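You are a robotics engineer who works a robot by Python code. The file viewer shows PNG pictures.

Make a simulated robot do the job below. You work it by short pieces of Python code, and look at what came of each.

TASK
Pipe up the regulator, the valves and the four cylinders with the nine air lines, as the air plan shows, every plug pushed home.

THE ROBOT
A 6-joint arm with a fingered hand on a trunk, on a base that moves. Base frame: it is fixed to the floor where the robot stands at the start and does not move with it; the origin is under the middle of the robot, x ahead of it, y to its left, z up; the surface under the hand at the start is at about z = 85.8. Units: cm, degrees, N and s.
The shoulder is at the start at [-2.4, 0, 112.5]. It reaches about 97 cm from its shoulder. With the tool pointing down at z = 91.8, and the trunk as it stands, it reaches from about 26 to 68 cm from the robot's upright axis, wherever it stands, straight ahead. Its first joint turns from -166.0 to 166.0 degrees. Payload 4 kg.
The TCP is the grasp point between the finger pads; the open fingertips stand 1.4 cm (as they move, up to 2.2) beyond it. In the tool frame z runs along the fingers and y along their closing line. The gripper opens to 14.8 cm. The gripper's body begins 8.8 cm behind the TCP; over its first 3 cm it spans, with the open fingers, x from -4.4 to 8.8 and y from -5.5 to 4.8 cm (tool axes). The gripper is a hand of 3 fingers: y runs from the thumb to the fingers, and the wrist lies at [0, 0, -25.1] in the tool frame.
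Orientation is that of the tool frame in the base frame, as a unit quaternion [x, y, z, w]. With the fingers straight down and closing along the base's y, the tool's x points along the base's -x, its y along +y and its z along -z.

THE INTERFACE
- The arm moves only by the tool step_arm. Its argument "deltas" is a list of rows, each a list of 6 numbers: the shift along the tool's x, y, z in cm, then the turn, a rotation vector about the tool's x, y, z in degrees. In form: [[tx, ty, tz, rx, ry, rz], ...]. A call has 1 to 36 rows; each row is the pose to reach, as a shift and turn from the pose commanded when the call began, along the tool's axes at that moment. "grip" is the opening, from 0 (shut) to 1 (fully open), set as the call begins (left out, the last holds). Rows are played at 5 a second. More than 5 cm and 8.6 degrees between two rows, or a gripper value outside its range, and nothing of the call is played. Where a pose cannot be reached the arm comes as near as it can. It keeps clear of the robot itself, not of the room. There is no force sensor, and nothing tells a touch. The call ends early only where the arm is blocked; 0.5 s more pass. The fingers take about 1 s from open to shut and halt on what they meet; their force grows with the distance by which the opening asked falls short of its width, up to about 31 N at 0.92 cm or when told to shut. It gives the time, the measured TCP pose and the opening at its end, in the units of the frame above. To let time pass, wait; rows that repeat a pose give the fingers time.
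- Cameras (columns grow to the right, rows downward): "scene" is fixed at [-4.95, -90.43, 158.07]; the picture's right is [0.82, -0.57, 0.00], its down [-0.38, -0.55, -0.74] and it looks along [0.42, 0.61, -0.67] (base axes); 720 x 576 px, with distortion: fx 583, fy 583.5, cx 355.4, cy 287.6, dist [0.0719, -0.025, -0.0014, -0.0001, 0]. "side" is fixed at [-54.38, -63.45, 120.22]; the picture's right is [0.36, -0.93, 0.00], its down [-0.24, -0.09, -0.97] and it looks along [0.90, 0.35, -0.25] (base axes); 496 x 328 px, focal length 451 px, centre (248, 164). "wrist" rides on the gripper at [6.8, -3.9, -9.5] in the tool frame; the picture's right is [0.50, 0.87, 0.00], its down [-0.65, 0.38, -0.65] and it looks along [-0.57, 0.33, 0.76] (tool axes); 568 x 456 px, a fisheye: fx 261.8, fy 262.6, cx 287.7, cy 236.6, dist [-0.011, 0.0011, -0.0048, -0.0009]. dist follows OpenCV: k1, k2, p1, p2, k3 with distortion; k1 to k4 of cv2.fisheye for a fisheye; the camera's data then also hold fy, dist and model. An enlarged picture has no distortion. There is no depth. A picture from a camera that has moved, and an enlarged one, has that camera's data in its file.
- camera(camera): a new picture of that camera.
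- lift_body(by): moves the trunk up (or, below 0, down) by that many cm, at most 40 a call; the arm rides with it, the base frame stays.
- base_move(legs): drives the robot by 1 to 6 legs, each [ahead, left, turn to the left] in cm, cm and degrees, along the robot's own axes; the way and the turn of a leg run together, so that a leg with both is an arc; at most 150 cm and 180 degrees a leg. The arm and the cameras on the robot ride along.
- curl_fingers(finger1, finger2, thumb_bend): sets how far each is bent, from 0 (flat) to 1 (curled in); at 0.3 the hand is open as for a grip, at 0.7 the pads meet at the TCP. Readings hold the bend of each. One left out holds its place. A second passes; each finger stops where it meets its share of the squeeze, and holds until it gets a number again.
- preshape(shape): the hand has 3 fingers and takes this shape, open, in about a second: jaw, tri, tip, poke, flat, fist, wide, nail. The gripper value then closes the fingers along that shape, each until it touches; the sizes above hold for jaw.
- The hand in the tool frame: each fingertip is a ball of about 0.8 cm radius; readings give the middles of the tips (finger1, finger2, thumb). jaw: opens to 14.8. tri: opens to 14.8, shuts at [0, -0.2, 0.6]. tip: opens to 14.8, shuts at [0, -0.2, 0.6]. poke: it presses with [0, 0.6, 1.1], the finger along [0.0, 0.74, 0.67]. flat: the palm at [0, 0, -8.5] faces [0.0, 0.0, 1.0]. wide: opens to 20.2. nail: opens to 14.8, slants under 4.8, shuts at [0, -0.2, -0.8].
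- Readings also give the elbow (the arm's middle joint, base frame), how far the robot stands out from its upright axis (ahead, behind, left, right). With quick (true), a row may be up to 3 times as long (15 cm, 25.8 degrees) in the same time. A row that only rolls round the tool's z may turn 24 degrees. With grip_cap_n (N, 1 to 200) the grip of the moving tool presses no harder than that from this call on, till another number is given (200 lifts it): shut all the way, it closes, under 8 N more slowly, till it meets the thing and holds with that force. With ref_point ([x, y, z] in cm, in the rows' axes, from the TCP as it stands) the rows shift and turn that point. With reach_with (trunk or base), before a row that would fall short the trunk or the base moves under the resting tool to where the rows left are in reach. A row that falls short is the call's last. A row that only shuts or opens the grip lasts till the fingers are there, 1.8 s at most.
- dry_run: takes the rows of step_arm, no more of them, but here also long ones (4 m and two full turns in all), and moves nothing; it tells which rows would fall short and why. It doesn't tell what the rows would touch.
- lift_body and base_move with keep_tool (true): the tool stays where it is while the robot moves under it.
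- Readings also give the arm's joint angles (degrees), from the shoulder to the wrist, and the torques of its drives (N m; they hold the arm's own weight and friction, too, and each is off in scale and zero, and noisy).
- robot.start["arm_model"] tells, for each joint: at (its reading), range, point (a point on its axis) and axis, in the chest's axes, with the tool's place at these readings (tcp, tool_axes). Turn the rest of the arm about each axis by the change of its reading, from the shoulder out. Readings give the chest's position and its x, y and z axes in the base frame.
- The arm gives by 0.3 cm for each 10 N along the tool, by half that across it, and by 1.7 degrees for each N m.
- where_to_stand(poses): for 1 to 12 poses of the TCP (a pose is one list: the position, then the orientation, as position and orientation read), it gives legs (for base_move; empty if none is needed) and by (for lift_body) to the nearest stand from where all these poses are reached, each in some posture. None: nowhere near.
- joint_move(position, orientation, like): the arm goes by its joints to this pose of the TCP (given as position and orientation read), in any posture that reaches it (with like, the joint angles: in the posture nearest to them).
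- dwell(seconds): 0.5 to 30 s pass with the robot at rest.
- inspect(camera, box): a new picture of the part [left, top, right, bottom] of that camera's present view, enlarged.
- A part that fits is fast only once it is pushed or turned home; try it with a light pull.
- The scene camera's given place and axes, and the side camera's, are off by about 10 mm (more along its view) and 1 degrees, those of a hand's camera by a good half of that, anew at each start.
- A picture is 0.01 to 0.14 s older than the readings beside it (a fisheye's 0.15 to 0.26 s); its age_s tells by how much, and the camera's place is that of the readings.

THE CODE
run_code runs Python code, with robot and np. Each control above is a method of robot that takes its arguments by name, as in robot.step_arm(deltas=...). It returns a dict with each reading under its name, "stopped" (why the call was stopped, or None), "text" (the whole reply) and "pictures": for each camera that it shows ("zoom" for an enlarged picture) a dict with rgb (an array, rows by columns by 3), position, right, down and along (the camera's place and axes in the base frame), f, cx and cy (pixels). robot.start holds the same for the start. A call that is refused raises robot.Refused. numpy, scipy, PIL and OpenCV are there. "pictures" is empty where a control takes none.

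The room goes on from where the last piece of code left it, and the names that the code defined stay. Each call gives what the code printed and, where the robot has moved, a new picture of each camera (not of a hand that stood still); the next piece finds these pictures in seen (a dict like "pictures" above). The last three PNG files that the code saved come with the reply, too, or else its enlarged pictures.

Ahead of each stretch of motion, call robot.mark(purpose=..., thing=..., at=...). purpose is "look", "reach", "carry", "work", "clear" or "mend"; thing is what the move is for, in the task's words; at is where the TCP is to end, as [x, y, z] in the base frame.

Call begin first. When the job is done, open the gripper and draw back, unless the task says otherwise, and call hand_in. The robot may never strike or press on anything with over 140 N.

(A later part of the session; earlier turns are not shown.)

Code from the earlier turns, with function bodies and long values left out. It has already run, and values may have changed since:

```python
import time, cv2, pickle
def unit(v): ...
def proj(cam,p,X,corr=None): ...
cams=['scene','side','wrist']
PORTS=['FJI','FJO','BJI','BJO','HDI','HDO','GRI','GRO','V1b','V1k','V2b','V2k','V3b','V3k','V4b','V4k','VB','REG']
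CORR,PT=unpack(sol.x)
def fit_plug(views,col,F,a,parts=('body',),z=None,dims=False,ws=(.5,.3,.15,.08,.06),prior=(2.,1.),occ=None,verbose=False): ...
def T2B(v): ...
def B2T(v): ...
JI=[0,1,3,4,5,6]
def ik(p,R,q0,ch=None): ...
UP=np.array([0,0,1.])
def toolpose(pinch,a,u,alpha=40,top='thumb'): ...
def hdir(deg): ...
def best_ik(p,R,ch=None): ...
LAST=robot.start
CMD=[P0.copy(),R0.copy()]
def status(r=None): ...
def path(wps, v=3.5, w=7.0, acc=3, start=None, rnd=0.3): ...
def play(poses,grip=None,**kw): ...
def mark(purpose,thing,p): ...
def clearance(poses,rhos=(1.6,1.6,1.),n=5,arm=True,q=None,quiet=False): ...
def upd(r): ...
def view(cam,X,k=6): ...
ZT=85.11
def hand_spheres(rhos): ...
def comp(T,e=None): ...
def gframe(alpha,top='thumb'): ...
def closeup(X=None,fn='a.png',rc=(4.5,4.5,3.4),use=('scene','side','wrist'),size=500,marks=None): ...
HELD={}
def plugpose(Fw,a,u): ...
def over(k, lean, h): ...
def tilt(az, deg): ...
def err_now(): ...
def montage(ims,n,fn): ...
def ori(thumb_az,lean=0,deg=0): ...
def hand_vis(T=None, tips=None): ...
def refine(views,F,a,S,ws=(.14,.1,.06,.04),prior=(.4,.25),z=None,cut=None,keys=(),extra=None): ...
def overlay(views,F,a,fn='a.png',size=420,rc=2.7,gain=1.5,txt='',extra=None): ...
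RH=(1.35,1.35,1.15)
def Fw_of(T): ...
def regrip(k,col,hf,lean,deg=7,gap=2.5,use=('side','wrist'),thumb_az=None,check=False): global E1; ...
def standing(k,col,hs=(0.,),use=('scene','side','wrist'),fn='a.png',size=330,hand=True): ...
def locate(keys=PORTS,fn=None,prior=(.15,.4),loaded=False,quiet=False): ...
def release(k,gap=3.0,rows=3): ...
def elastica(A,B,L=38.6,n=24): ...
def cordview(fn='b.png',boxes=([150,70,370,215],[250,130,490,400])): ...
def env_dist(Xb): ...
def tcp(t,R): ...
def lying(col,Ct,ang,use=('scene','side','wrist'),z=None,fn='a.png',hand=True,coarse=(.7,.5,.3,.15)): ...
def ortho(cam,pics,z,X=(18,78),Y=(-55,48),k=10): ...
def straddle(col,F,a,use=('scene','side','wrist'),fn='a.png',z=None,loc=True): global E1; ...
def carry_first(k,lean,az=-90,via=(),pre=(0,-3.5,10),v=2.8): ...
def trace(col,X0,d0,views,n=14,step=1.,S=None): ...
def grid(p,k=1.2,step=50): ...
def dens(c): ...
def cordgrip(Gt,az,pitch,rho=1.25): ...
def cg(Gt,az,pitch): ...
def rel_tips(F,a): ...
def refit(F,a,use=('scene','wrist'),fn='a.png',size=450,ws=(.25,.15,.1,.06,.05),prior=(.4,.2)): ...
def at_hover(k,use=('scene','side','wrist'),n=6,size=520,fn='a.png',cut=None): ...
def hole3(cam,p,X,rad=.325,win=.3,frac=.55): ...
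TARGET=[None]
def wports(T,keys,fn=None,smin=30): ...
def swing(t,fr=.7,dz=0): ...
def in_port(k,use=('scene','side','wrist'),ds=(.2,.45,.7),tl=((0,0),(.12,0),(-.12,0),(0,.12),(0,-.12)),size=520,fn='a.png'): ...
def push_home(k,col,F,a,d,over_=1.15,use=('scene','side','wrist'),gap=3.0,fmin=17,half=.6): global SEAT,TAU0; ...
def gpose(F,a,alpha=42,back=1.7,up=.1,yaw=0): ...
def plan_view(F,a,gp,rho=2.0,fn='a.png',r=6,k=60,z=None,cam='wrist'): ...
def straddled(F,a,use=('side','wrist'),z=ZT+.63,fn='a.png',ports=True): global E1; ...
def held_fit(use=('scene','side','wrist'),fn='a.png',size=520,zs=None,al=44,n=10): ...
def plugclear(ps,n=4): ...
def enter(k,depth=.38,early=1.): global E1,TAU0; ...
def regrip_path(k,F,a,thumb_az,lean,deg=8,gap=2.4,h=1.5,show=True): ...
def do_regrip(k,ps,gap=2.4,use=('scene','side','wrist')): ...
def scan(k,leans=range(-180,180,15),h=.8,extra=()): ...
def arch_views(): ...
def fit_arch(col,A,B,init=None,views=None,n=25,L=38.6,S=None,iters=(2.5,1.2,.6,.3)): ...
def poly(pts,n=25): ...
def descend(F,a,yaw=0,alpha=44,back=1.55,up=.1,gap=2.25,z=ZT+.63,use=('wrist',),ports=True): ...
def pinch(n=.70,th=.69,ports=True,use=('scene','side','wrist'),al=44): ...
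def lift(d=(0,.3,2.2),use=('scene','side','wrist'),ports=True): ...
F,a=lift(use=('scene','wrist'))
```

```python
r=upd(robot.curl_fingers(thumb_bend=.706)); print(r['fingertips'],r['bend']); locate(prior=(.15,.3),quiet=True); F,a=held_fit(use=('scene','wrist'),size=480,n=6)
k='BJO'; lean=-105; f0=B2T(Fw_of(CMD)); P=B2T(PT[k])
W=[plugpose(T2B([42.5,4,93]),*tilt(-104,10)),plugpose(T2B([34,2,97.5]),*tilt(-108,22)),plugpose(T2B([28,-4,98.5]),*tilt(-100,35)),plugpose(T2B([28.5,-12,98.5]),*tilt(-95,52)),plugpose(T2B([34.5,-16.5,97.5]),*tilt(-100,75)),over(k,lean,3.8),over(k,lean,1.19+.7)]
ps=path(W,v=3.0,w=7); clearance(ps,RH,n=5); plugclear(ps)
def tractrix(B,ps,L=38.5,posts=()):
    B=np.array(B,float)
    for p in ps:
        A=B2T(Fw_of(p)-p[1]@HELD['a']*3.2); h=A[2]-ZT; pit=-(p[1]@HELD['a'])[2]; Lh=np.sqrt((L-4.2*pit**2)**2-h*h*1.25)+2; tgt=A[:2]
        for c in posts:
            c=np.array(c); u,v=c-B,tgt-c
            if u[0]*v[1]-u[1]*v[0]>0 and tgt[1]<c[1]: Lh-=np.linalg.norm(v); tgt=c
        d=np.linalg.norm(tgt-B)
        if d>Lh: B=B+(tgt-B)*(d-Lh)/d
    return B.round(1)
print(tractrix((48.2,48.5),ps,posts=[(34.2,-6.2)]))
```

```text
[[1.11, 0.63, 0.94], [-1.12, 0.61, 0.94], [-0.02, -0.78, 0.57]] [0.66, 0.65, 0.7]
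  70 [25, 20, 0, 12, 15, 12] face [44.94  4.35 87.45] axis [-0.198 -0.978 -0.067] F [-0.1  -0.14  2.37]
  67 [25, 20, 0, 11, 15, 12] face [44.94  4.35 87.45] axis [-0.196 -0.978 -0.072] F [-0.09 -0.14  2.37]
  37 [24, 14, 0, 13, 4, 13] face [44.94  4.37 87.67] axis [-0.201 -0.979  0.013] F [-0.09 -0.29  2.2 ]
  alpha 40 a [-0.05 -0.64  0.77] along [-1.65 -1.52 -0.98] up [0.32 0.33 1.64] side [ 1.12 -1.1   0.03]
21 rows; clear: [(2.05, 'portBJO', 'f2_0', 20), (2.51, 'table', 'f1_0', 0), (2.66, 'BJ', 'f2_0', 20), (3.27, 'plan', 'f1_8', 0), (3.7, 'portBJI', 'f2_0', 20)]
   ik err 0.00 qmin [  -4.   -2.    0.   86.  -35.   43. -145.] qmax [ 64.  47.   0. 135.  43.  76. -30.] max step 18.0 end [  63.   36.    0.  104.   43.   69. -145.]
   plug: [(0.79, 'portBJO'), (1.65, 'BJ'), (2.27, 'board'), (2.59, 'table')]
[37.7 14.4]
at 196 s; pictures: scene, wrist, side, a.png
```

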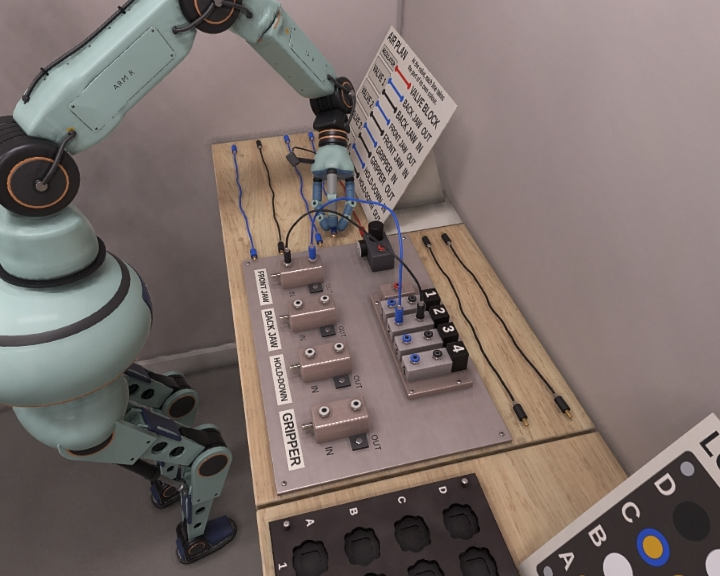

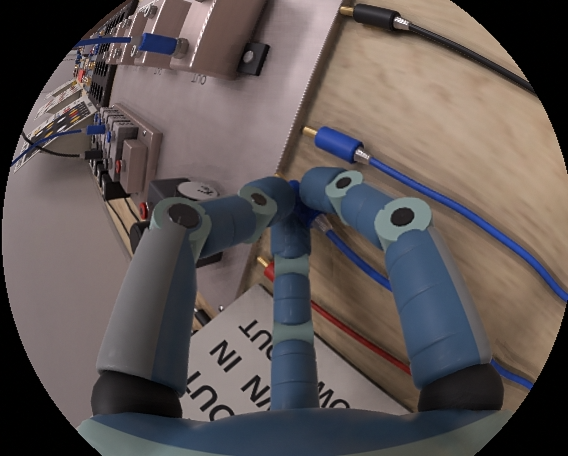

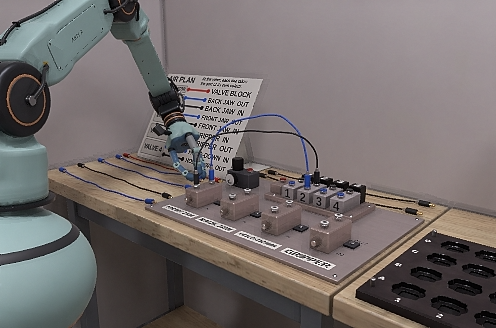

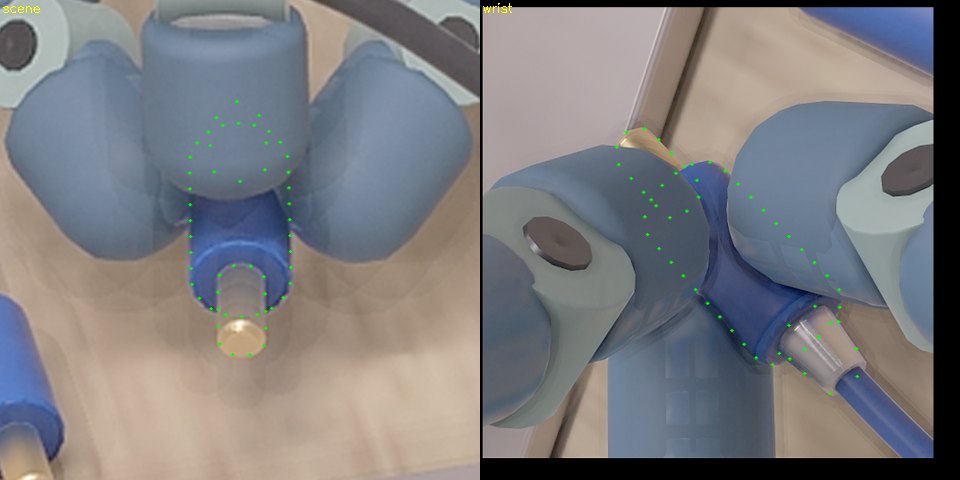

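```python
r=upd(robot.curl_fingers(thumb_bend=.718)); print(r['fingertips'],r['bend']); locate(prior=(.15,.3),quiet=True); F,a=held_fit(use=('scene','wrist'),size=480,n=6)
for lean in(-160,-140):
    W=[plugpose(T2B([42.5,4,93]),*tilt(-104,10)),plugpose(T2B([34.5,2,97.5]),*tilt(-108,20)),plugpose(T2B([28.8,-4,98.5]),*tilt(-106,32)),plugpose(T2B([29.5,-12,98.5]),*tilt(-112,48)),plugpose(T2B([35,-16.8,97.5]),*tilt(lean+22,70)),over(k,lean,3.8),over(k,lean,1.19+.7)]
    ps=path(W,v=3.0,w=7); clearance(ps,RH,n=5); plugclear(ps); print(tractrix((48.2,48.5),ps,posts=[(34.2,-6.2)]))
```

```text
[[1.11, 0.63, 0.94], [-1.12, 0.61, 0.94], [-0.03, -0.61, 0.48]] [0.66, 0.65, 0.71]
  69 [25, 20, 0, 12, 17, 12] face [44.94  4.35 87.46] axis [-0.199 -0.978 -0.069] F [-0.09 -0.15  2.36]
  68 [25, 20, 0, 11, 17, 12] face [44.94  4.35 87.46] axis [-0.197 -0.978 -0.071] F [-0.09 -0.15  2.36]
  35 [26, 12, 0, 7, 6, 14] face [44.95  4.31 87.9 ] axis [-0.197 -0.975  0.098] F [-0.11 -0.49  2.08]
  alpha 40 a [-0.05 -0.64  0.77] along [-1.65 -1.52 -1.15] up [0.31 0.33 1.56] side [ 1.12 -1.11  0.  ]
25 rows; clear: [(2.05, 'portBJO', 'f2_0', 24), (2.32, 'portBJI', 'f2_2', 24), (2.49, 'table', 'f1_0', 0), (2.66, 'BJ', 'f2_0', 24), (3.25, 'plan', 'f1_8', 0)]
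   ik err 0.00 qmin [  -4.    1.    0.   86.  -35.   42. -143.] qmax [ 65.  47.   0. 135.  90.  76. -30.] max step 13.0 end [  65.   21.    0.  135.   90.   43. -143.]
   plug: [(0.79, 'portBJO'), (1.65, 'BJ'), (2.25, 'board'), (2.56, 'table')]
[38.2 14.1]
23 rows; clear: [(2.05, 'portBJO', 'f2_0', 22), (2.5, 'table', 'f1_0', 0), (2.66, 'BJ', 'f2_0', 22), (2.76, 'portBJI', 'f2_1', 22), (3.26, 'plan', 'f1_8', 0)]
   ik err 0.00 qmin [  -4.    1.    0.   86.  -35.   44. -141.] qmax [ 67.  47.   0. 132.  68.  76. -30.] max step 14.0 end [  67.   26.    0.  124.   68.   52. -141.]
   plug: [(0.79, 'portBJO'), (1.65, 'BJ'), (2.26, 'board'), (2.57, 'table')]
[38.2 14.1]
at 197 s; pictures: scene, wrist, side, a.png
```

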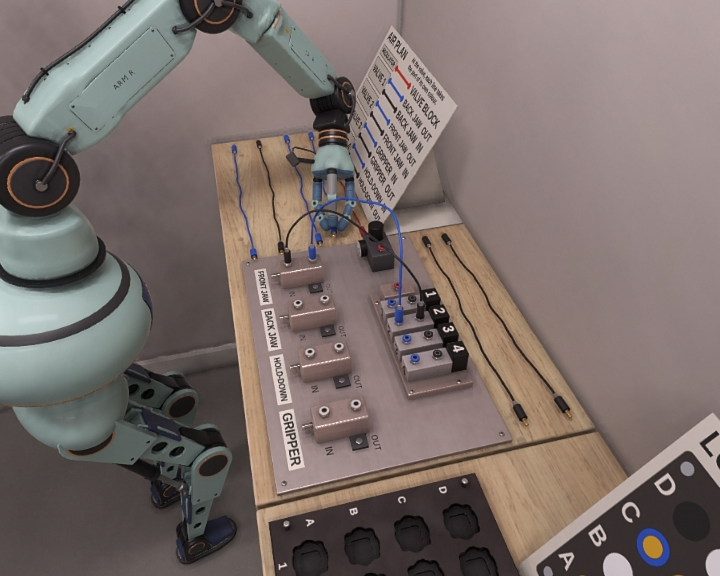

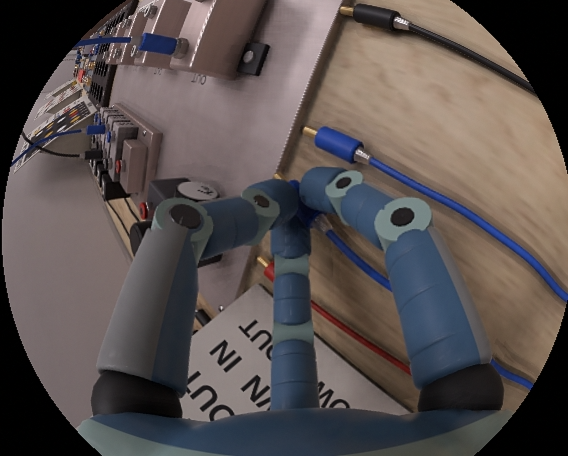

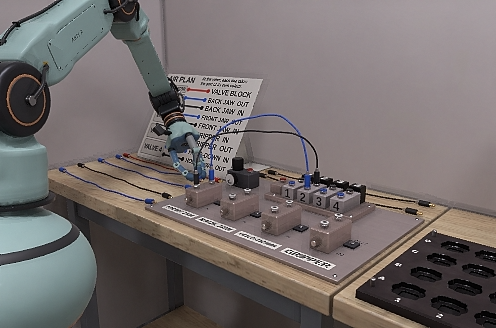

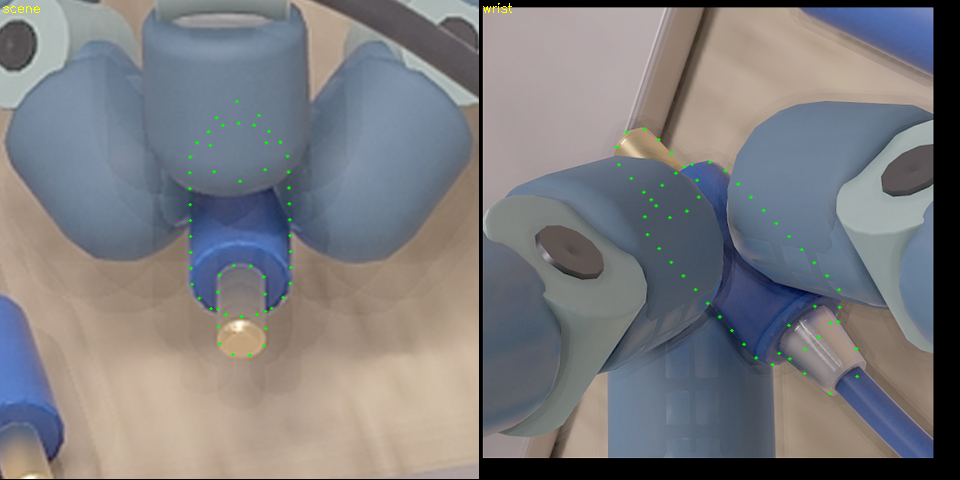

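```python
lean=-160
W=[plugpose(T2B([42.5,4,93]),*tilt(-104,10)),plugpose(T2B([34.5,1.5,96.5]),*tilt(-108,20)),plugpose(T2B([29.3,-4.5,97]),*tilt(-106,32)),plugpose(T2B([30,-12,97.2]),*tilt(-112,48)),plugpose(T2B([35,-16.8,96.8]),*tilt(lean+22,70)),over(k,lean,3.8),over(k,lean,1.19+.7)]
ps=path(W,v=3.0,w=7); clearance(ps,RH,n=4); plugclear(ps)
mark('carry','blue air line to BACK JAW OUT',ps[-1][0])
r=play(ps+[ps[-1]]*3); status(); TARGET[0]=k; T=locate(prior=(.15,.3))
F,a=at_hover(k,size=580)
```

```text
24 rows; clear: [(2.05, 'portBJO', 'f2_0', 23), (2.32, 'portBJI', 'f2_2', 23), (2.4, 'cordV2k', 'f1_4', 10), (2.51, 'table', 'f1_0', 0)]
   ik err 0.00 qmin [  -4.    3.    0.   86.  -35.   42. -143.] qmax [ 65.  47.   0. 135.  90.  76. -30.] max step 13.0 end [  65.   21.    0.  135.   90.   43. -143.]
   plug: [(0.79, 'portBJO'), (1.65, 'BJ'), (2.27, 'board'), (2.59, 'table')]
t 202.6 stopped None TCP(table) [ 37.51 -18.26  94.64] err [-0.01 -0.2  -0.1 ] [0.07 0.19 0.02] gap 0.0 bend [0.68, 0.68, 0.71]
   tips [[0.64, 0.57, 0.83], [-0.68, 0.47, 0.86], [-0.03, -0.61, 0.48]] q [64.8, 21.2, 0.0, 135.3, 89.3, 42.6, -142.9] tau [0.72, -14.5, -0.2, -1.91, 0.2, 0.53, 0.02]
   target hole 0.70 [280.9 318.7] [280.7 318.3]
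located by 9 ports: true-cmd [ 0.03  0.06 -0.05] [0.13 0.19 0.13] res 2.8
  17 [0, 6, 1, 4, 0, 7, 2, 4, 11] tip-port [-0.87 -0.09  0.95] axis [-0.299  0.018 -0.954] F [-0.05 -0.43  1.82]
  14 [0, 5, 0, 0, 0, 5, 2, 6, 7] tip-port [ 0.12 -0.36  0.69] axis [ 0.006 -0.171 -0.985] F [-0.33 -0.12  2.34]
  13 [0, 8, 0, 1, 0, 6, 3, 2, 9] tip-port [-0.01 -0.04  0.79] axis [ 0.069  0.005 -0.998] F [-0.15 -0.17  2.16]
  alpha 56 along [-1.33 -1.32 -0.6 ] up [0.24 0.29 1.2 ] side [ 0.79 -0.53  0.09]
at 203 s; pictures: scene, wrist, side, a.png
```

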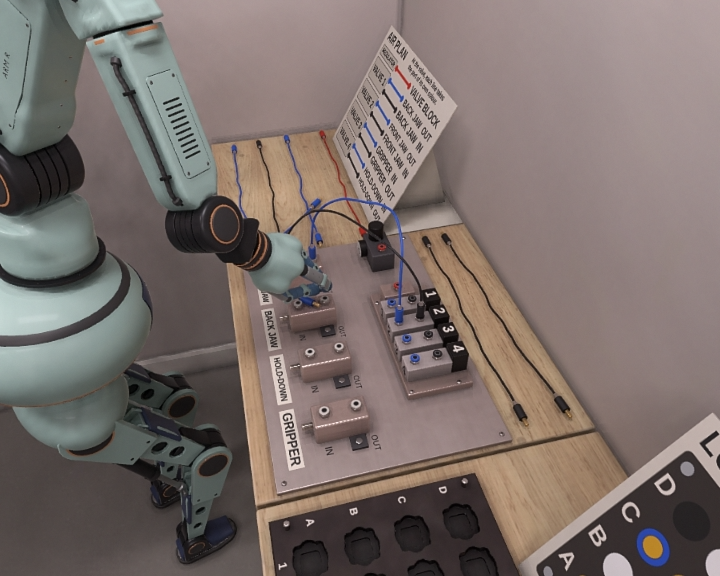

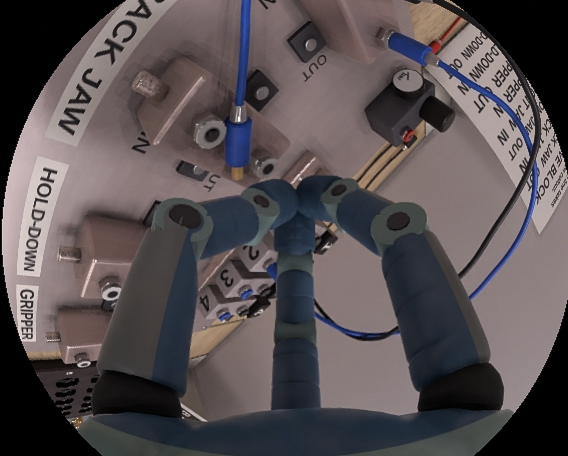

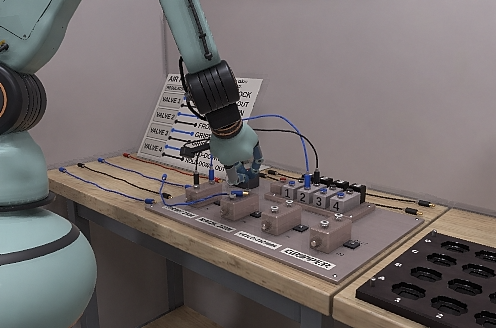

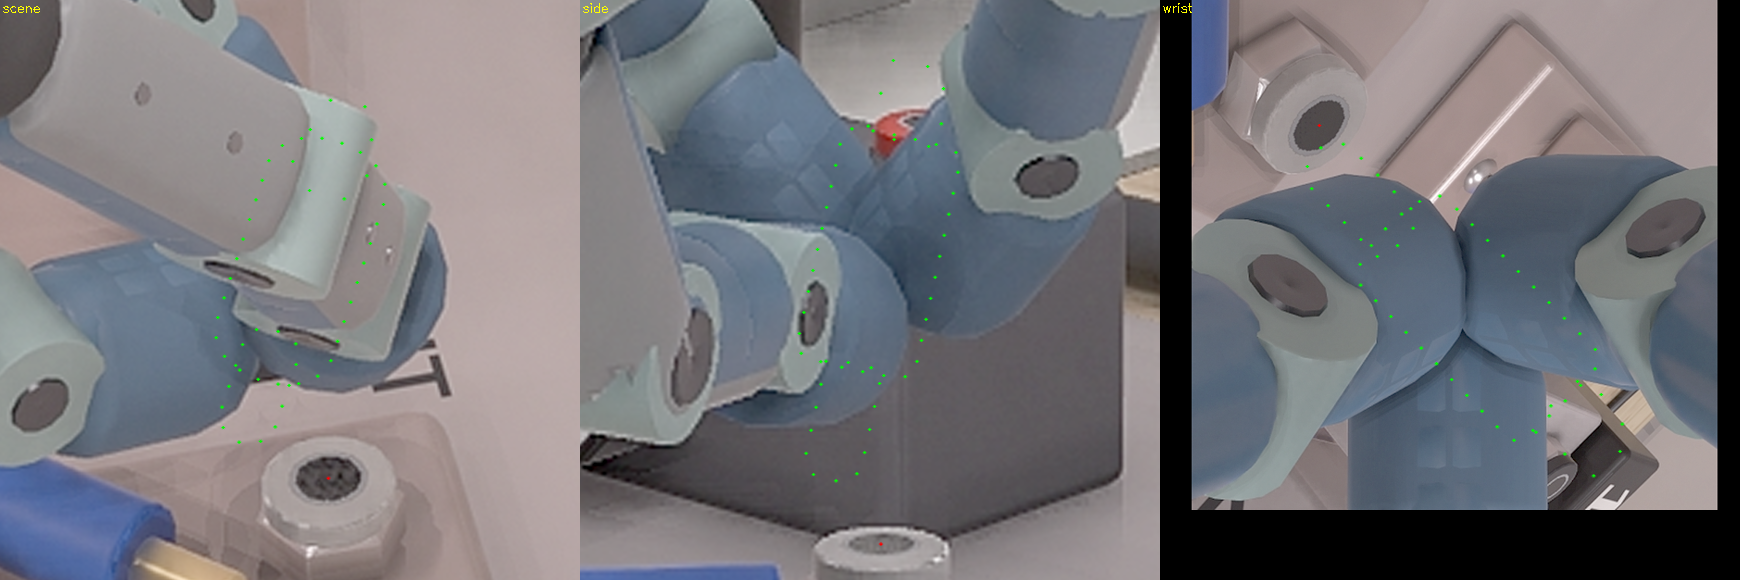

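```python
TARGET[0]=None; T=locate(prior=(.15,.3))
views=[(cam,view(cam,T2B([36.3,-17.5,90.8]),6 if cam!='wrist' else 4)) for cam in cams]; S=hand_vis(); rs=[]
for X,Y in((36.5,-18.3),(36.8,-17.8),(36.2,-18.8)):
  for az in(-45,-60):
    F1,a1,inf=fit_plug(views,'b',T2B([X,Y,90.75]),hdir(az),ws=(.7,.5,.3,.15)); F1,a1,inf=refine(views,F1,a1,S); rs.append((inf['score'],F1,a1,inf['n']))
rs.sort(key=lambda t:-t[0])
for s_,F1,a1,nn in rs[:3]: print('%.0f'%s_,nn,B2T(F1).round(2),B2T(a1).round(3))
_,FA,aA,_=rs[0]; overlay(views,FA,aA,'a.png',590,rc=5)
cordview('b.png',boxes=([120,130,300,235],[220,160,400,340]))
```

```text
located by 9 ports: true-cmd [ 0.03  0.05 -0.05] [0.13 0.19 0.13] res 2.8
217 [50, 27, 2, 57, 35, 7, 65, 24, 12] [ 36.77 -18.09  90.67] [ 0.703 -0.711  0.017]
214 [49, 28, 2, 57, 34, 7, 65, 23, 12] [ 36.77 -18.09  90.67] [ 0.709 -0.705  0.008]
212 [50, 28, 2, 56, 34, 7, 64, 23, 12] [ 36.77 -18.09  90.67] [ 0.709 -0.705  0.003]
at 203 s; pictures: a.png, b.png
```

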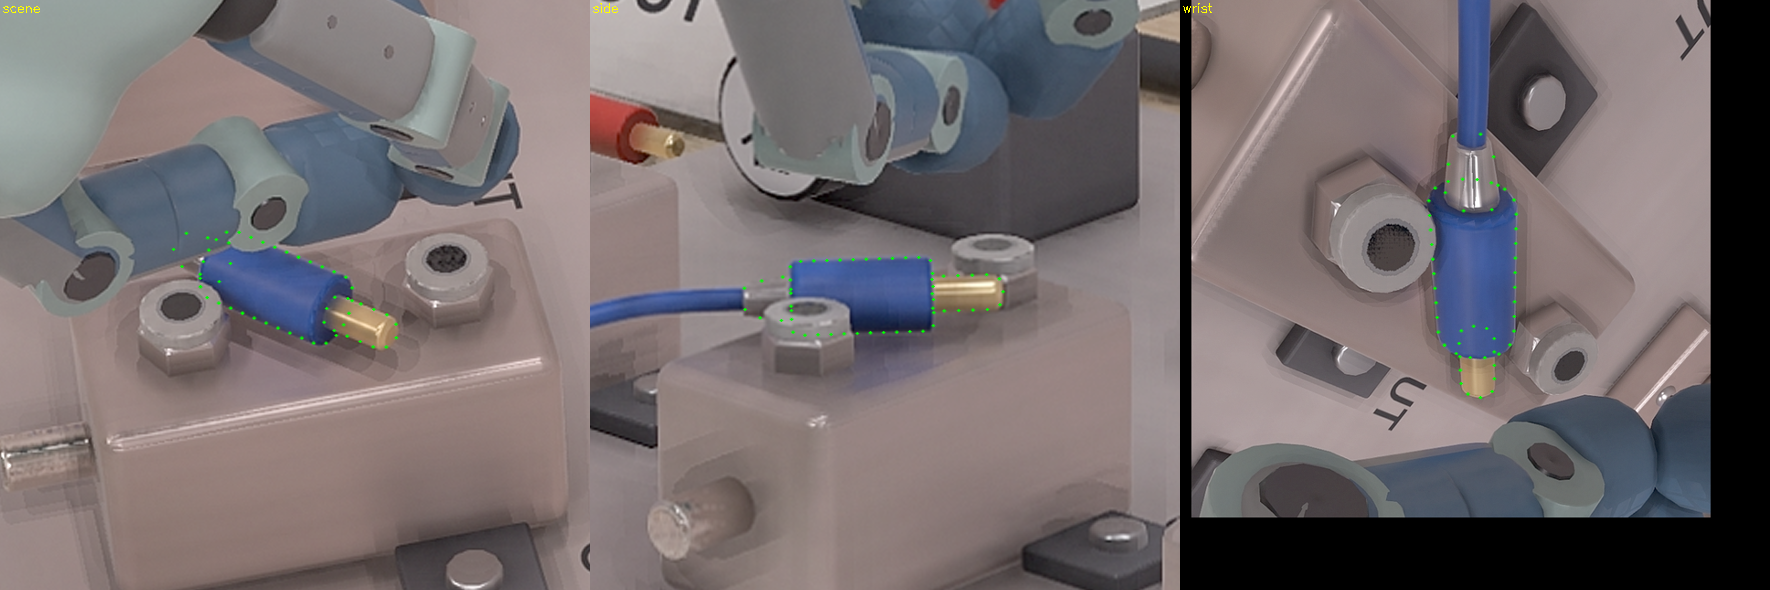

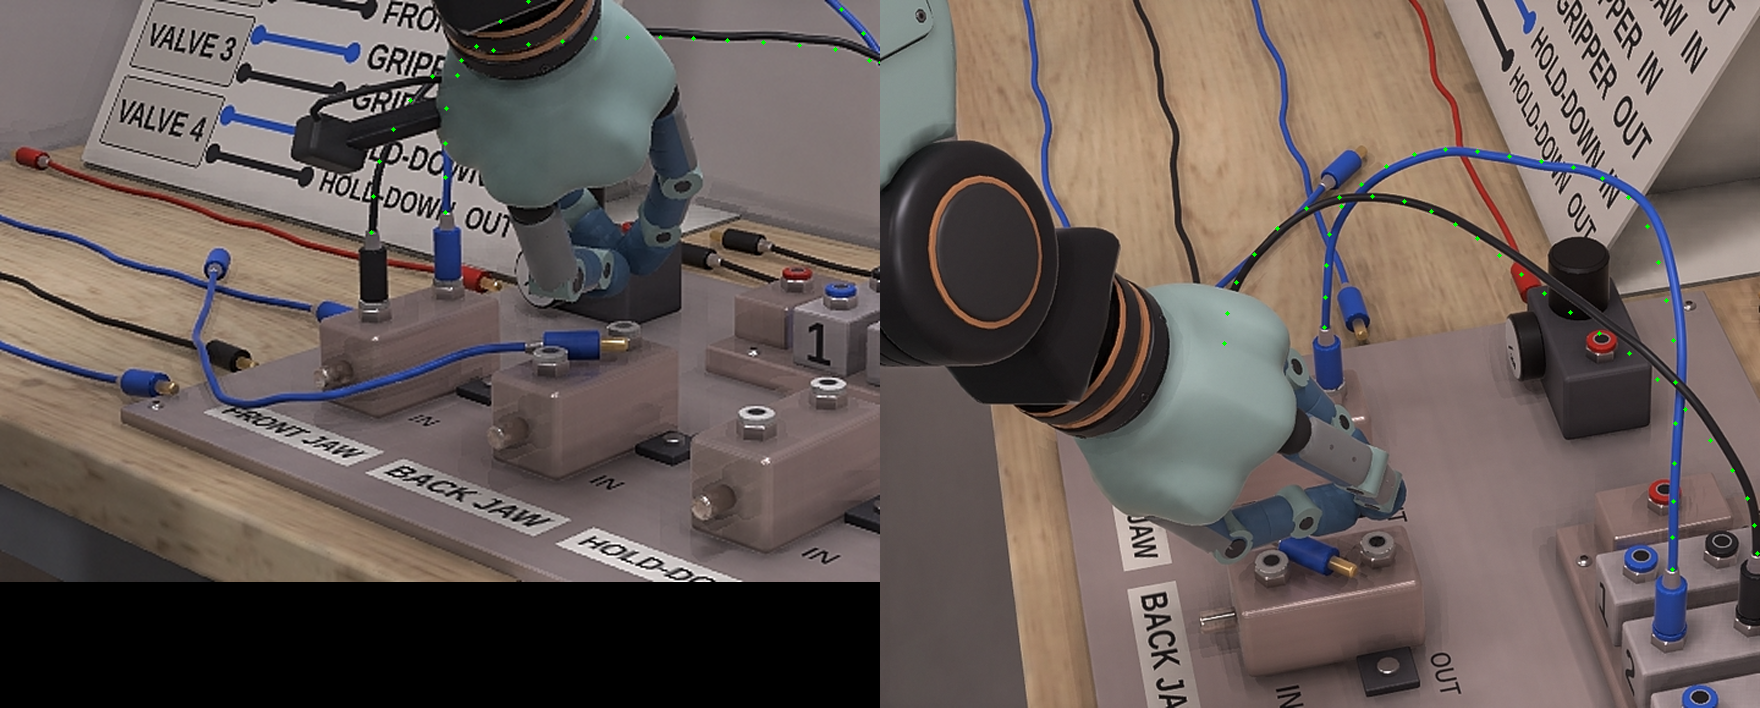

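```python
vs=[('side',view('side',T2B([32,-12,89.5]),6)),('wrist',view('wrist',T2B([32.5,-13.5,90]),2.0))]
CA=trace('b',FA-aA*3.2,-aA,vs,n=11); print(B2T(CA).round(2).tolist())
ims=[]
for cam,p in vs:
    k_=800/p['rgb'].shape[1]; im=cv2.resize(p['rgb'],None,fx=k_,fy=k_,interpolation=cv2.INTER_CUBIC)
    for q in proj(cam,p,CA): cv2.circle(im,(int(q[0]*k_),int(q[1]*k_)),2,(0,255,0),-1)
    ims.append(im)
montage(ims,2,'a.png')
for az in(-45,-55,-65,-75):
    for pit in(35,45,55,65):
        T_=toolpose(CA[1],hdir(az),UP,pit); q,e=best_ik(*T_); b,_=clearance([T_],(1.7,1.7,1.7),arm=False,quiet=True); print(az,pit,e,q[JI].astype(int).tolist(),sorted([(v[0],kk,v[1]) for kk,v in b.items()])[:3])
```

```text
[[34.52, -15.81, 90.62], [33.85, -15.07, 90.6], [33.23, -14.3, 90.44], [32.66, -13.52, 90.18], [32.13, -12.78, 89.77], [31.58, -12.03, 89.42], [31.16, -11.21, 89.02], [30.73, -10.36, 88.72], [30.31, -9.52, 88.37], [29.98, -8.64, 88.02], [29.69, -7.72, 87.76], [29.63, -6.75, 87.51]]
-45 35 3.78 [15, 29, 147, -122, 54, -1] [(-0.32, 'BJ', 'f0_1'), (0.51, 'portBJI', 'f0_0'), (0.89, 'plugFJI', 'f1_9')]
-45 45 2.68 [23, 20, 147, -127, 36, -9] [(-0.3, 'BJ', 'f0_0'), (0.51, 'portBJI', 'f0_0'), (1.02, 'plugFJI', 'f1_9')]
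-45 55 0.88 [30, 16, 147, -133, 23, -11] [(-0.3, 'BJ', 'f0_0'), (0.52, 'portBJI', 'f0_0'), (1.42, 'plugFJI', 'f1_9')]
-45 65 0.0 [35, 14, 144, -121, 10, -28] [(-0.29, 'BJ', 'f0_0'), (0.25, 'portBJI', 'f2_0'), (1.97, 'plugFJI', 'f1_8')]
-55 35 1.69 [13, 29, 147, -115, 55, 2] [(-0.31, 'BJ', 'f0_1'), (0.14, 'plugFJI', 'f1_11'), (0.55, 'cordV2k', 'f1_11')]
-55 45 1.07 [20, 21, 147, -117, 40, -6] [(-0.3, 'BJ', 'f0_0'), (0.63, 'plugFJI', 'f1_11'), (0.72, 'portBJI', 'f2_0')]
-55 55 0.0 [27, 17, 146, -119, 26, -13] [(-0.3, 'BJ', 'f0_0'), (0.37, 'portBJI', 'f2_0'), (1.36, 'plugFJI', 'f1_10')]
-55 65 0.0 [33, 15, 142, -94, 13, -43] [(-0.29, 'BJ', 'f0_0'), (0.01, 'portBJI', 'f2_0'), (2.18, 'cordV2k', 'f1_11')]
-65 35 0.0 [12, 28, 146, -107, 54, 2] [(-0.58, 'plugFJI', 'f1_12'), (-0.44, 'cordV2k', 'f1_12'), (-0.31, 'BJ', 'f0_0')]
-65 45 0.0 [17, 22, 145, -106, 41, -7] [(-0.3, 'BJ', 'f0_0'), (0.14, 'cordV2k', 'f1_13'), (0.37, 'plugFJI', 'f1_12')]
-65 55 0.0 [24, 18, 143, -99, 28, -21] [(-0.3, 'BJ', 'f0_0'), (0.31, 'portBJI', 'f2_0'), (0.92, 'cordV2k', 'palm')]
-65 65 0.0 [30, 16, 139, -76, 17, -50] [(-0.29, 'BJ', 'f0_0'), (-0.07, 'portBJI', 'f2_0'), (1.93, 'cordV2k', 'palm')]
-75 35 0.0 [10, 29, 140, -92, 53, -4] [(-0.83, 'cordV2k', 'f1_14'), (-0.47, 'plugFJI', 'f1_13'), (-0.31, 'BJ', 'f0_0')]
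-75 45 0.0 [16, 23, 140, -90, 42, -13] [(-0.95, 'cordV2k', 'palm'), (-0.3, 'BJ', 'f0_0'), (0.65, 'portBJI', 'f2_0')]
-75 55 0.0 [22, 19, 139, -83, 31, -27] [(-0.3, 'BJ', 'f0_0'), (0.08, 'cordV2k', 'palm'), (0.31, 'portBJI', 'f2_0')]
-75 65 0.0 [29, 17, 136, -63, 22, -52] [(-0.29, 'BJ', 'f0_0'), (-0.07, 'portBJI', 'f2_0'), (1.59, 'cordV2k', 'palm')]
at 203 s; pictures: a.png
```

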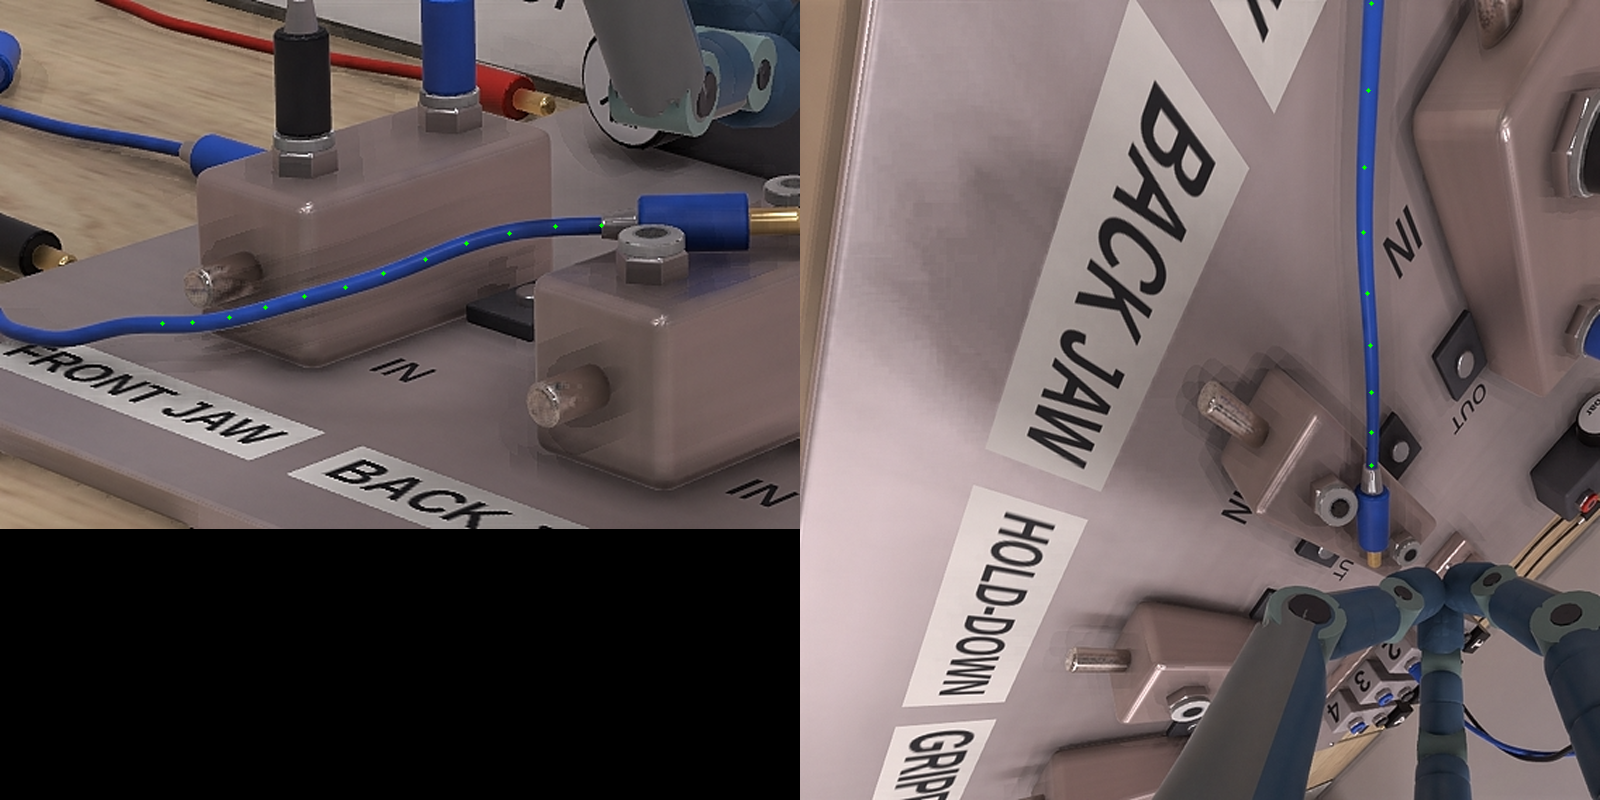

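```python
cpt=CA[2]*.8+CA[3]*.2; da=unit(CA[1]-CA[3]); u_=np.cross(unit(np.cross(da,UP)),da)
G,_=gframe(47); Wm=np.array([np.cross(hdir(-63),UP),hdir(-63),UP]).T; R=Wm@G.T; g=(cpt-u_*.55-R@np.array([0,1.0,.6]),R)
p0=CMD[0].copy()
W=[(T2B([36,-17,98]),ori(-140,-165,28)),(T2B([33,-14.5,97.5]),ori(-95,150,18)),(g[0]+[0,0,3.2]-da*.5,ori(-68,119,37)),g]
ps=path(W,v=2.5,w=8); b,q=clearance(ps,(2.0,)*3,n=6)
S_,N_=hand_spheres((2.0,)*3); X=g[0]+S_[:,:3]@R.T; cc=np.vstack([CA,(CA[1:]+CA[:-1])/2]); print('to cord',[round(float((np.linalg.norm(X[15*i:15*i+15,None]-cc[None],axis=2).min(1)-S_[15*i:15*i+15,3]-.2).min()),2) for i in range(3)],'thumb',B2T(X[30]).round(2))
qq=np.array(LAST['joint angles']); o=[]
for p,R_ in ps: qq,e=ik(p,R_,qq); o.append(qq[JI].round(0).astype(int).tolist())
print(o)
```

```text
19 rows; clear: [(-0.24, 'BJ', 'f0_0', 18), (-0.22, 'plugFJI', 'f1_11', 18), (-0.08, 'cordV2k', 'f1_11', 18), (0.34, 'portBJI', 'f2_0', 18), (0.83, 'FJ', 'f1_6', 18), (1.06, 'portFJI', 'f1_8', 18)]
   ik err 0.00 qmin [  18.    3.    0.  135. -110.   12. -143.] qmax [ 65.  22.   0. 147.  89.  42.  -5.] max step 33.0 end [  18.   22.    0.  147. -110.   39.   -5.]
to cord [0.77, 0.82, 0.37] thumb [ 34.19 -16.19  91.89]
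[[65, 20, 135, 89, 42, -143], [64, 18, 136, 86, 40, -142], [62, 15, 136, 80, 37, -140], [60, 11, 136, 74, 33, -139], [58, 9, 136, 69, 29, -138], [56, 8, 137, 63, 27, -138], [54, 6, 137, 56, 24, -137], [51, 5, 138, 49, 21, -135], [48, 4, 139, 40, 18, -132], [46, 3, 140, 29, 16, -126], [43, 3, 141, 14, 14, -116], [39, 3, 141, -11, 12, -94], [34, 3, 143, -45, 13, -64], [30, 5, 144, -71, 16, -40], [26, 8, 145, -88, 22, -26], [22, 11, 146, -98, 28, -17], [19, 17, 147, -105, 35, -10], [18, 21, 147, -109, 38, -6], [18, 22, 147, -110, 39, -5]]
at 203 s; pictures: none, as the robot has not moved
```

```python
cpt=CA[2]*.55+CA[3]*.45
G,_=gframe(54); Wm=np.array([np.cross(hdir(-60),UP),hdir(-60),UP]).T; R=Wm@G.T; g=(cpt-u_*.45-R@np.array([0,1.05,.6]),R)
W=[(T2B([36.5,-17.3,97.5]),ori(-145,-150,26)),(T2B([35,-16,98]),ori(-110,-120,6)),(T2B([33.3,-14.3,96.5]),ori(-78,95,12)),(g[0]+[0,0,2.6]-da*.4,ori(-63,116,31)),g]
ps=path(W,v=2.5,w=8); b,q=clearance(ps,(2.1,)*3,n=6)
S_,N_=hand_spheres((2.1,)*3); X=g[0]+S_[:,:3]@R.T; print('to cord',[round(float((np.linalg.norm(X[15*i:15*i+15,None]-cc[None],axis=2).min(1)-S_[15*i:15*i+15,3]-.2).min()),2) for i in range(3)],'tips',B2T(X[[0,15,30]]).round(2).tolist())
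qq=np.array(LAST['joint angles']); o=[]
for p,R_ in ps: qq,e=ik(p,R_,qq); o.append(qq[JI].round(0).astype(int).tolist())
print(o)
```

```text
20 rows; clear: [(-0.03, 'BJ', 'f0_0', 19), (0.18, 'plugFJI', 'f1_9', 19), (0.19, 'portBJI', 'f2_0', 19), (0.32, 'cordV2k', 'f1_11', 19), (1.06, 'FJ', 'f1_6', 19), (1.39, 'portFJI', 'f1_8', 19)]
   ik err 0.00 qmin [  23.    9.    0.  123. -111.   22. -142.] qmax [ 65.  20.   0. 146.  88.  42. -12.] max step 28.0 end [  23.   18.    0.  146. -111.   30.  -12.]
to cord [0.86, 0.89, 0.21] tips [[31.46, -14.94, 89.88], [34.61, -13.12, 89.88], [34.31, -16.23, 91.73]]
[[65, 20, 135, 88, 42, -142], [64, 19, 134, 82, 40, -138], [62, 16, 133, 72, 39, -131], [60, 14, 131, 61, 37, -123], [58, 13, 129, 51, 37, -119], [56, 13, 127, 43, 38, -117], [54, 13, 125, 35, 39, -115], [52, 13, 124, 28, 40, -113], [50, 13, 123, 21, 41, -112], [47, 12, 123, 15, 40, -111], [44, 11, 125, 9, 38, -111], [42, 10, 127, 3, 36, -110], [39, 10, 128, -4, 33, -108], [36, 9, 130, -12, 31, -105], [33, 9, 134, -26, 26, -94], [29, 9, 138, -48, 22, -74], [26, 11, 142, -76, 22, -48], [24, 14, 145, -98, 26, -25], [23, 17, 146, -108, 28, -15], [23, 18, 146, -111, 30, -12]]
at 203 s; pictures: none, as the robot has not moved
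```

```python
mark('mend','blue air line, plug fallen on the back jaw cylinder',g[0])
r=play(ps+[g,g],grip=2.6/14.8); status(); T=locate(prior=(.15,.3)); print(((CA[:6]-T[0])@T[1]).round(2))
closeup(CA[1],rc=(5,5,4),marks=CA,size=560)
```

```text
t 207.1 stopped None TCP(table) [ 33.24 -14.34  90.97] err [-0.04  0.12 -0.01] [ 0.19 -0.06 -0.03] gap 2.63 bend [0.63, 0.63, 0.63]
   tips [[1.84, 1.03, 0.63], [-1.72, 1.0, 0.55], [-0.06, -2.08, 0.68]] q [22.7, 17.9, 0.0, 146.6, -111.6, 29.5, -11.4] tau [0.36, -12.86, -0.26, -0.74, 0.04, 0.53, -0.05]
located by 9 ports: true-cmd [-0.08  0.13  0.02] [ 0.1  -0.05 -0.12] res 2.0
[[-0.4  -1.34  1.45]
 [-0.19 -0.54  0.89]
 [-0.03  0.34  0.45]
 [ 0.07  1.27  0.1 ]
 [ 0.17  2.25 -0.11]
 [ 0.27  3.21 -0.37]]
at 207 s; pictures: scene, wrist, side, a.png
```

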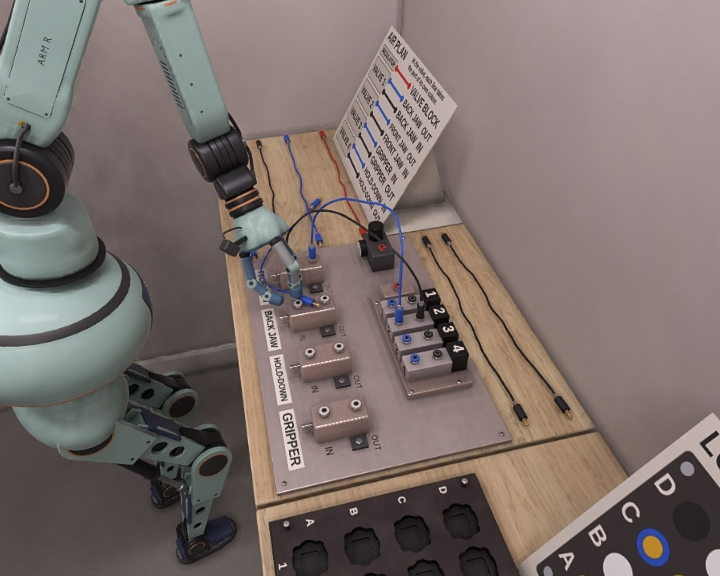

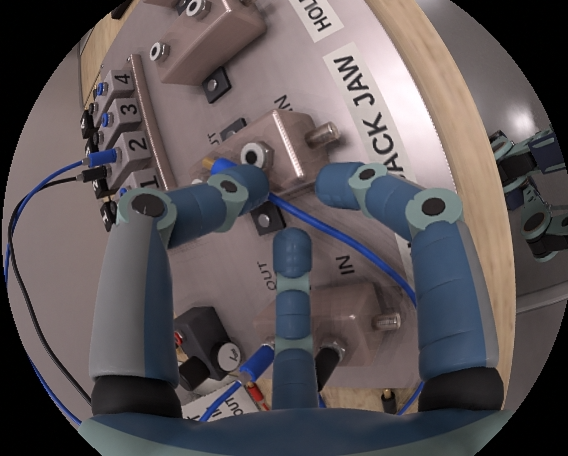

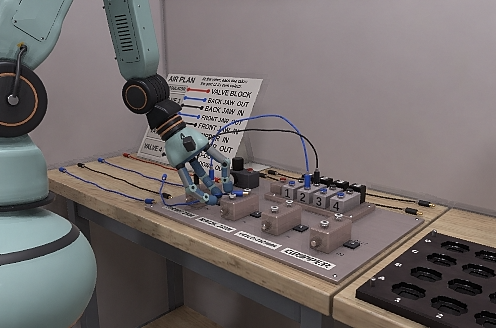

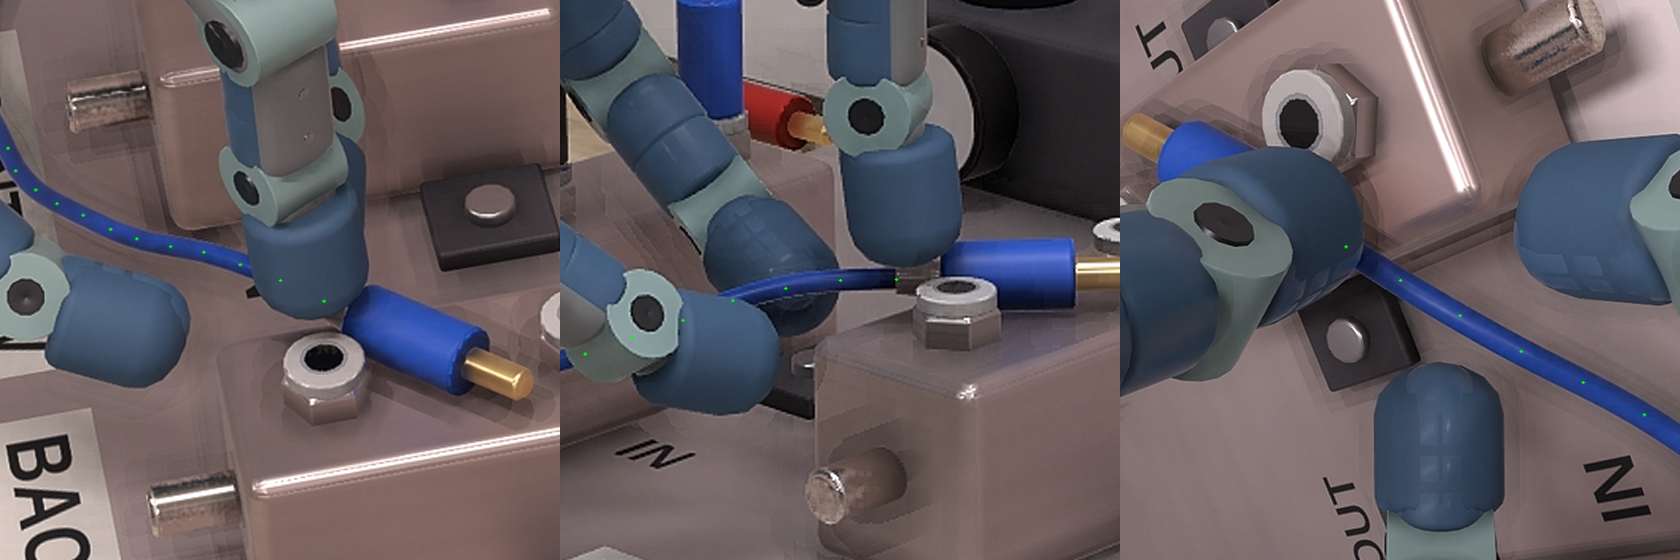

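```python
r=play([(CMD[0]+CMD[1][:,2]*.27,CMD[1].copy())])
r=upd(robot.curl_fingers(finger1=.71,finger2=.71)); status(); T=locate(prior=(.15,.3),quiet=True)
closeup(CA[1],rc=(5,5,4),marks=CA,size=560)
```

```text
t 208.6 stopped None TCP(table) [ 32.91 -14.4   90.69] err [-0.45  0.19 -0.07] [ 0.07  0.2  -0.24] gap 1.32 bend [0.68, 0.7, 0.63]
   tips [[1.02, 0.46, 0.85], [-0.6, 0.4, 0.52], [-0.06, -2.08, 0.68]] q [22.9, 18.5, 0.0, 146.5, -111.9, 29.5, -11.0] tau [-0.7, -14.13, -0.27, -4.96, -0.95, 1.1, -0.07]
at 209 s; pictures: scene, wrist, side, a.png
```

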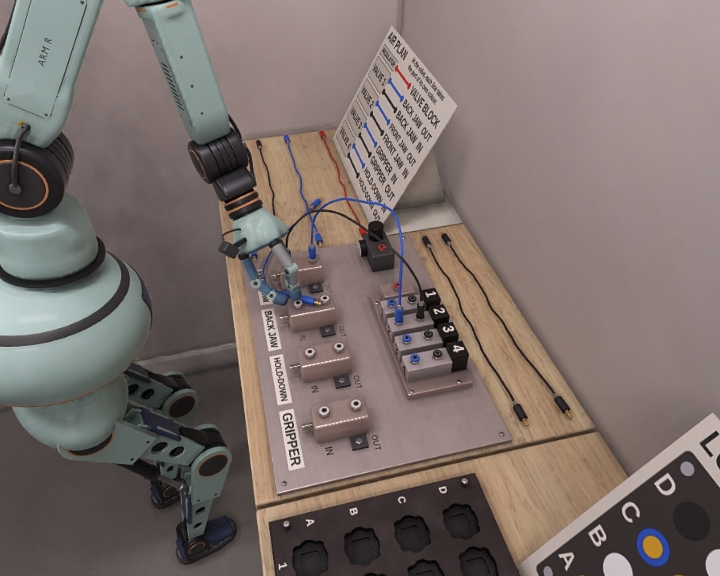

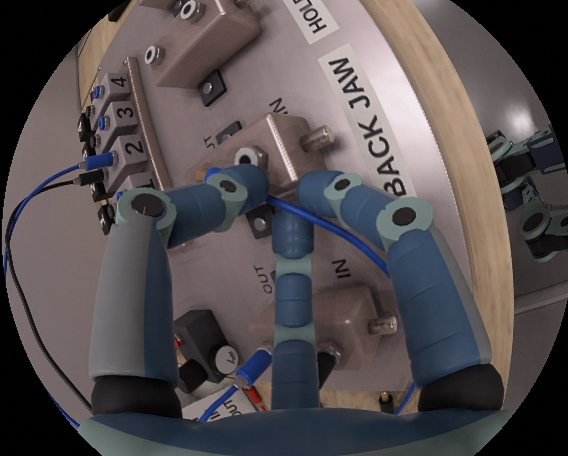

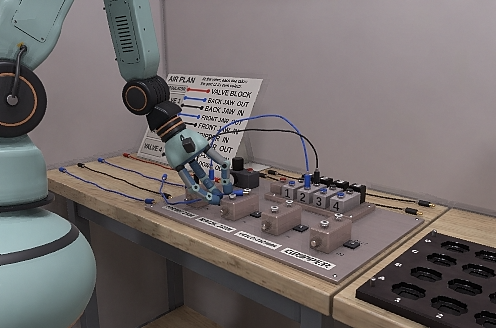

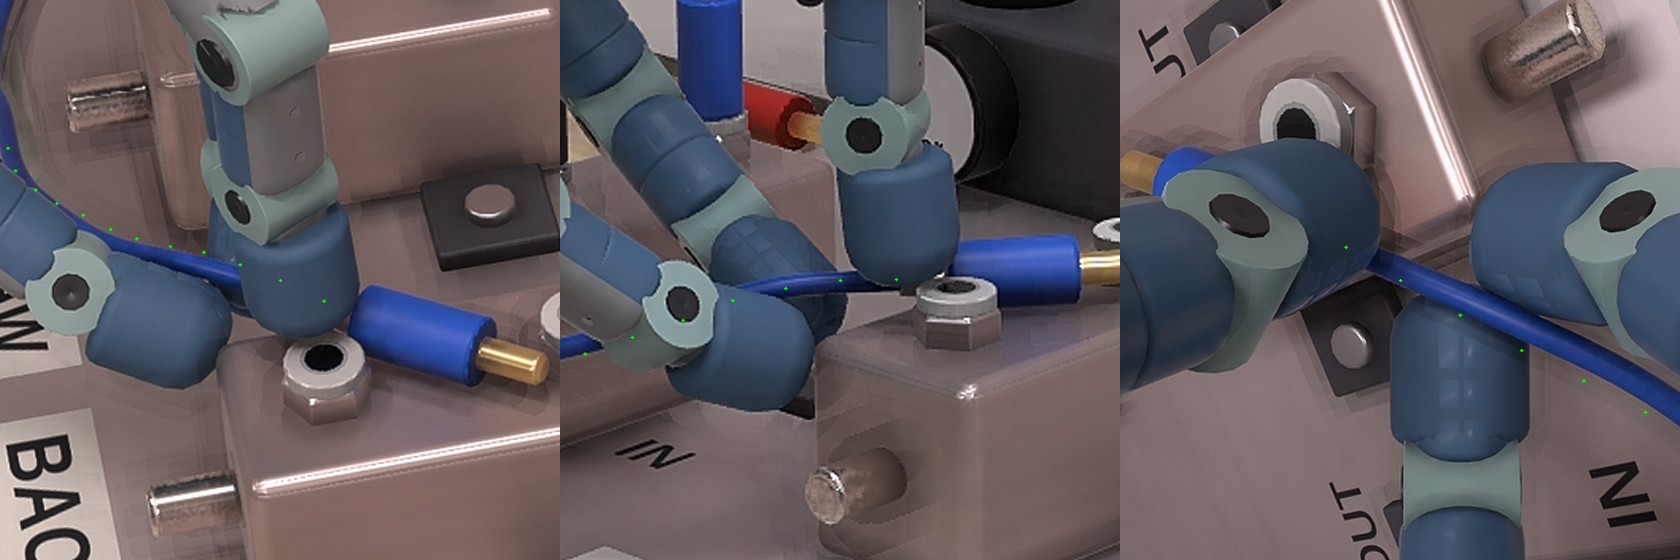

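```python
p0,R0=CMD[0].copy(),CMD[1].copy()
W=[(p0+T2B([-.45,.3,.7]),R0),(p0+T2B([-.5,.5,2.2]),ori(-62,118,32)),(p0+T2B([-.2,.4,4.2]),ori(-66,114,24))]
ps=path(W,v=1.2,w=6); clearance(ps,(1.,1.,2.1),n=4)
mark('mend','blue air line, lift its plug off the cylinder',W[-1][0])
r=play(ps+[ps[-1]]); status(); T=locate(prior=(.15,.3),quiet=True)
closeup(T[0]+T2B([1,-1.5,-1.5]),rc=(6,6,5),size=580)
```

```text
7 rows; clear: [(-0.44, 'BJ', 'f0_0', 0), (0.07, 'portBJI', 'f2_0', 0), (0.75, 'plugFJI', 'f1_11', 0), (0.89, 'cordV2k', 'f1_12', 0)]
   ik err 0.00 qmin [  23.    9.    0.  139. -111.   20.  -70.] qmax [ 29.  18.   0. 147. -55.  29. -12.] max step 18.0 end [ 29.   9.   0. 139. -55.  21. -70.]
t 210.6 stopped None TCP(table) [ 33.18 -14.17  94.87] err [ 0.02  0.02 -0.09] [ 0.02 -0.37 -0.1 ] gap 0.54 bend [0.73, 0.69, 0.63]
   tips [[0.09, -0.1, 0.32], [-0.94, 0.4, 0.57], [-0.06, -2.08, 0.68]] q [29.4, 8.8, 0.0, 140.1, -57.2, 19.7, -67.9] tau [-0.04, -11.16, -0.18, -2.35, -0.1, 0.19, -0.06]
at 213 s; pictures: scene, wrist, side, a.png
```

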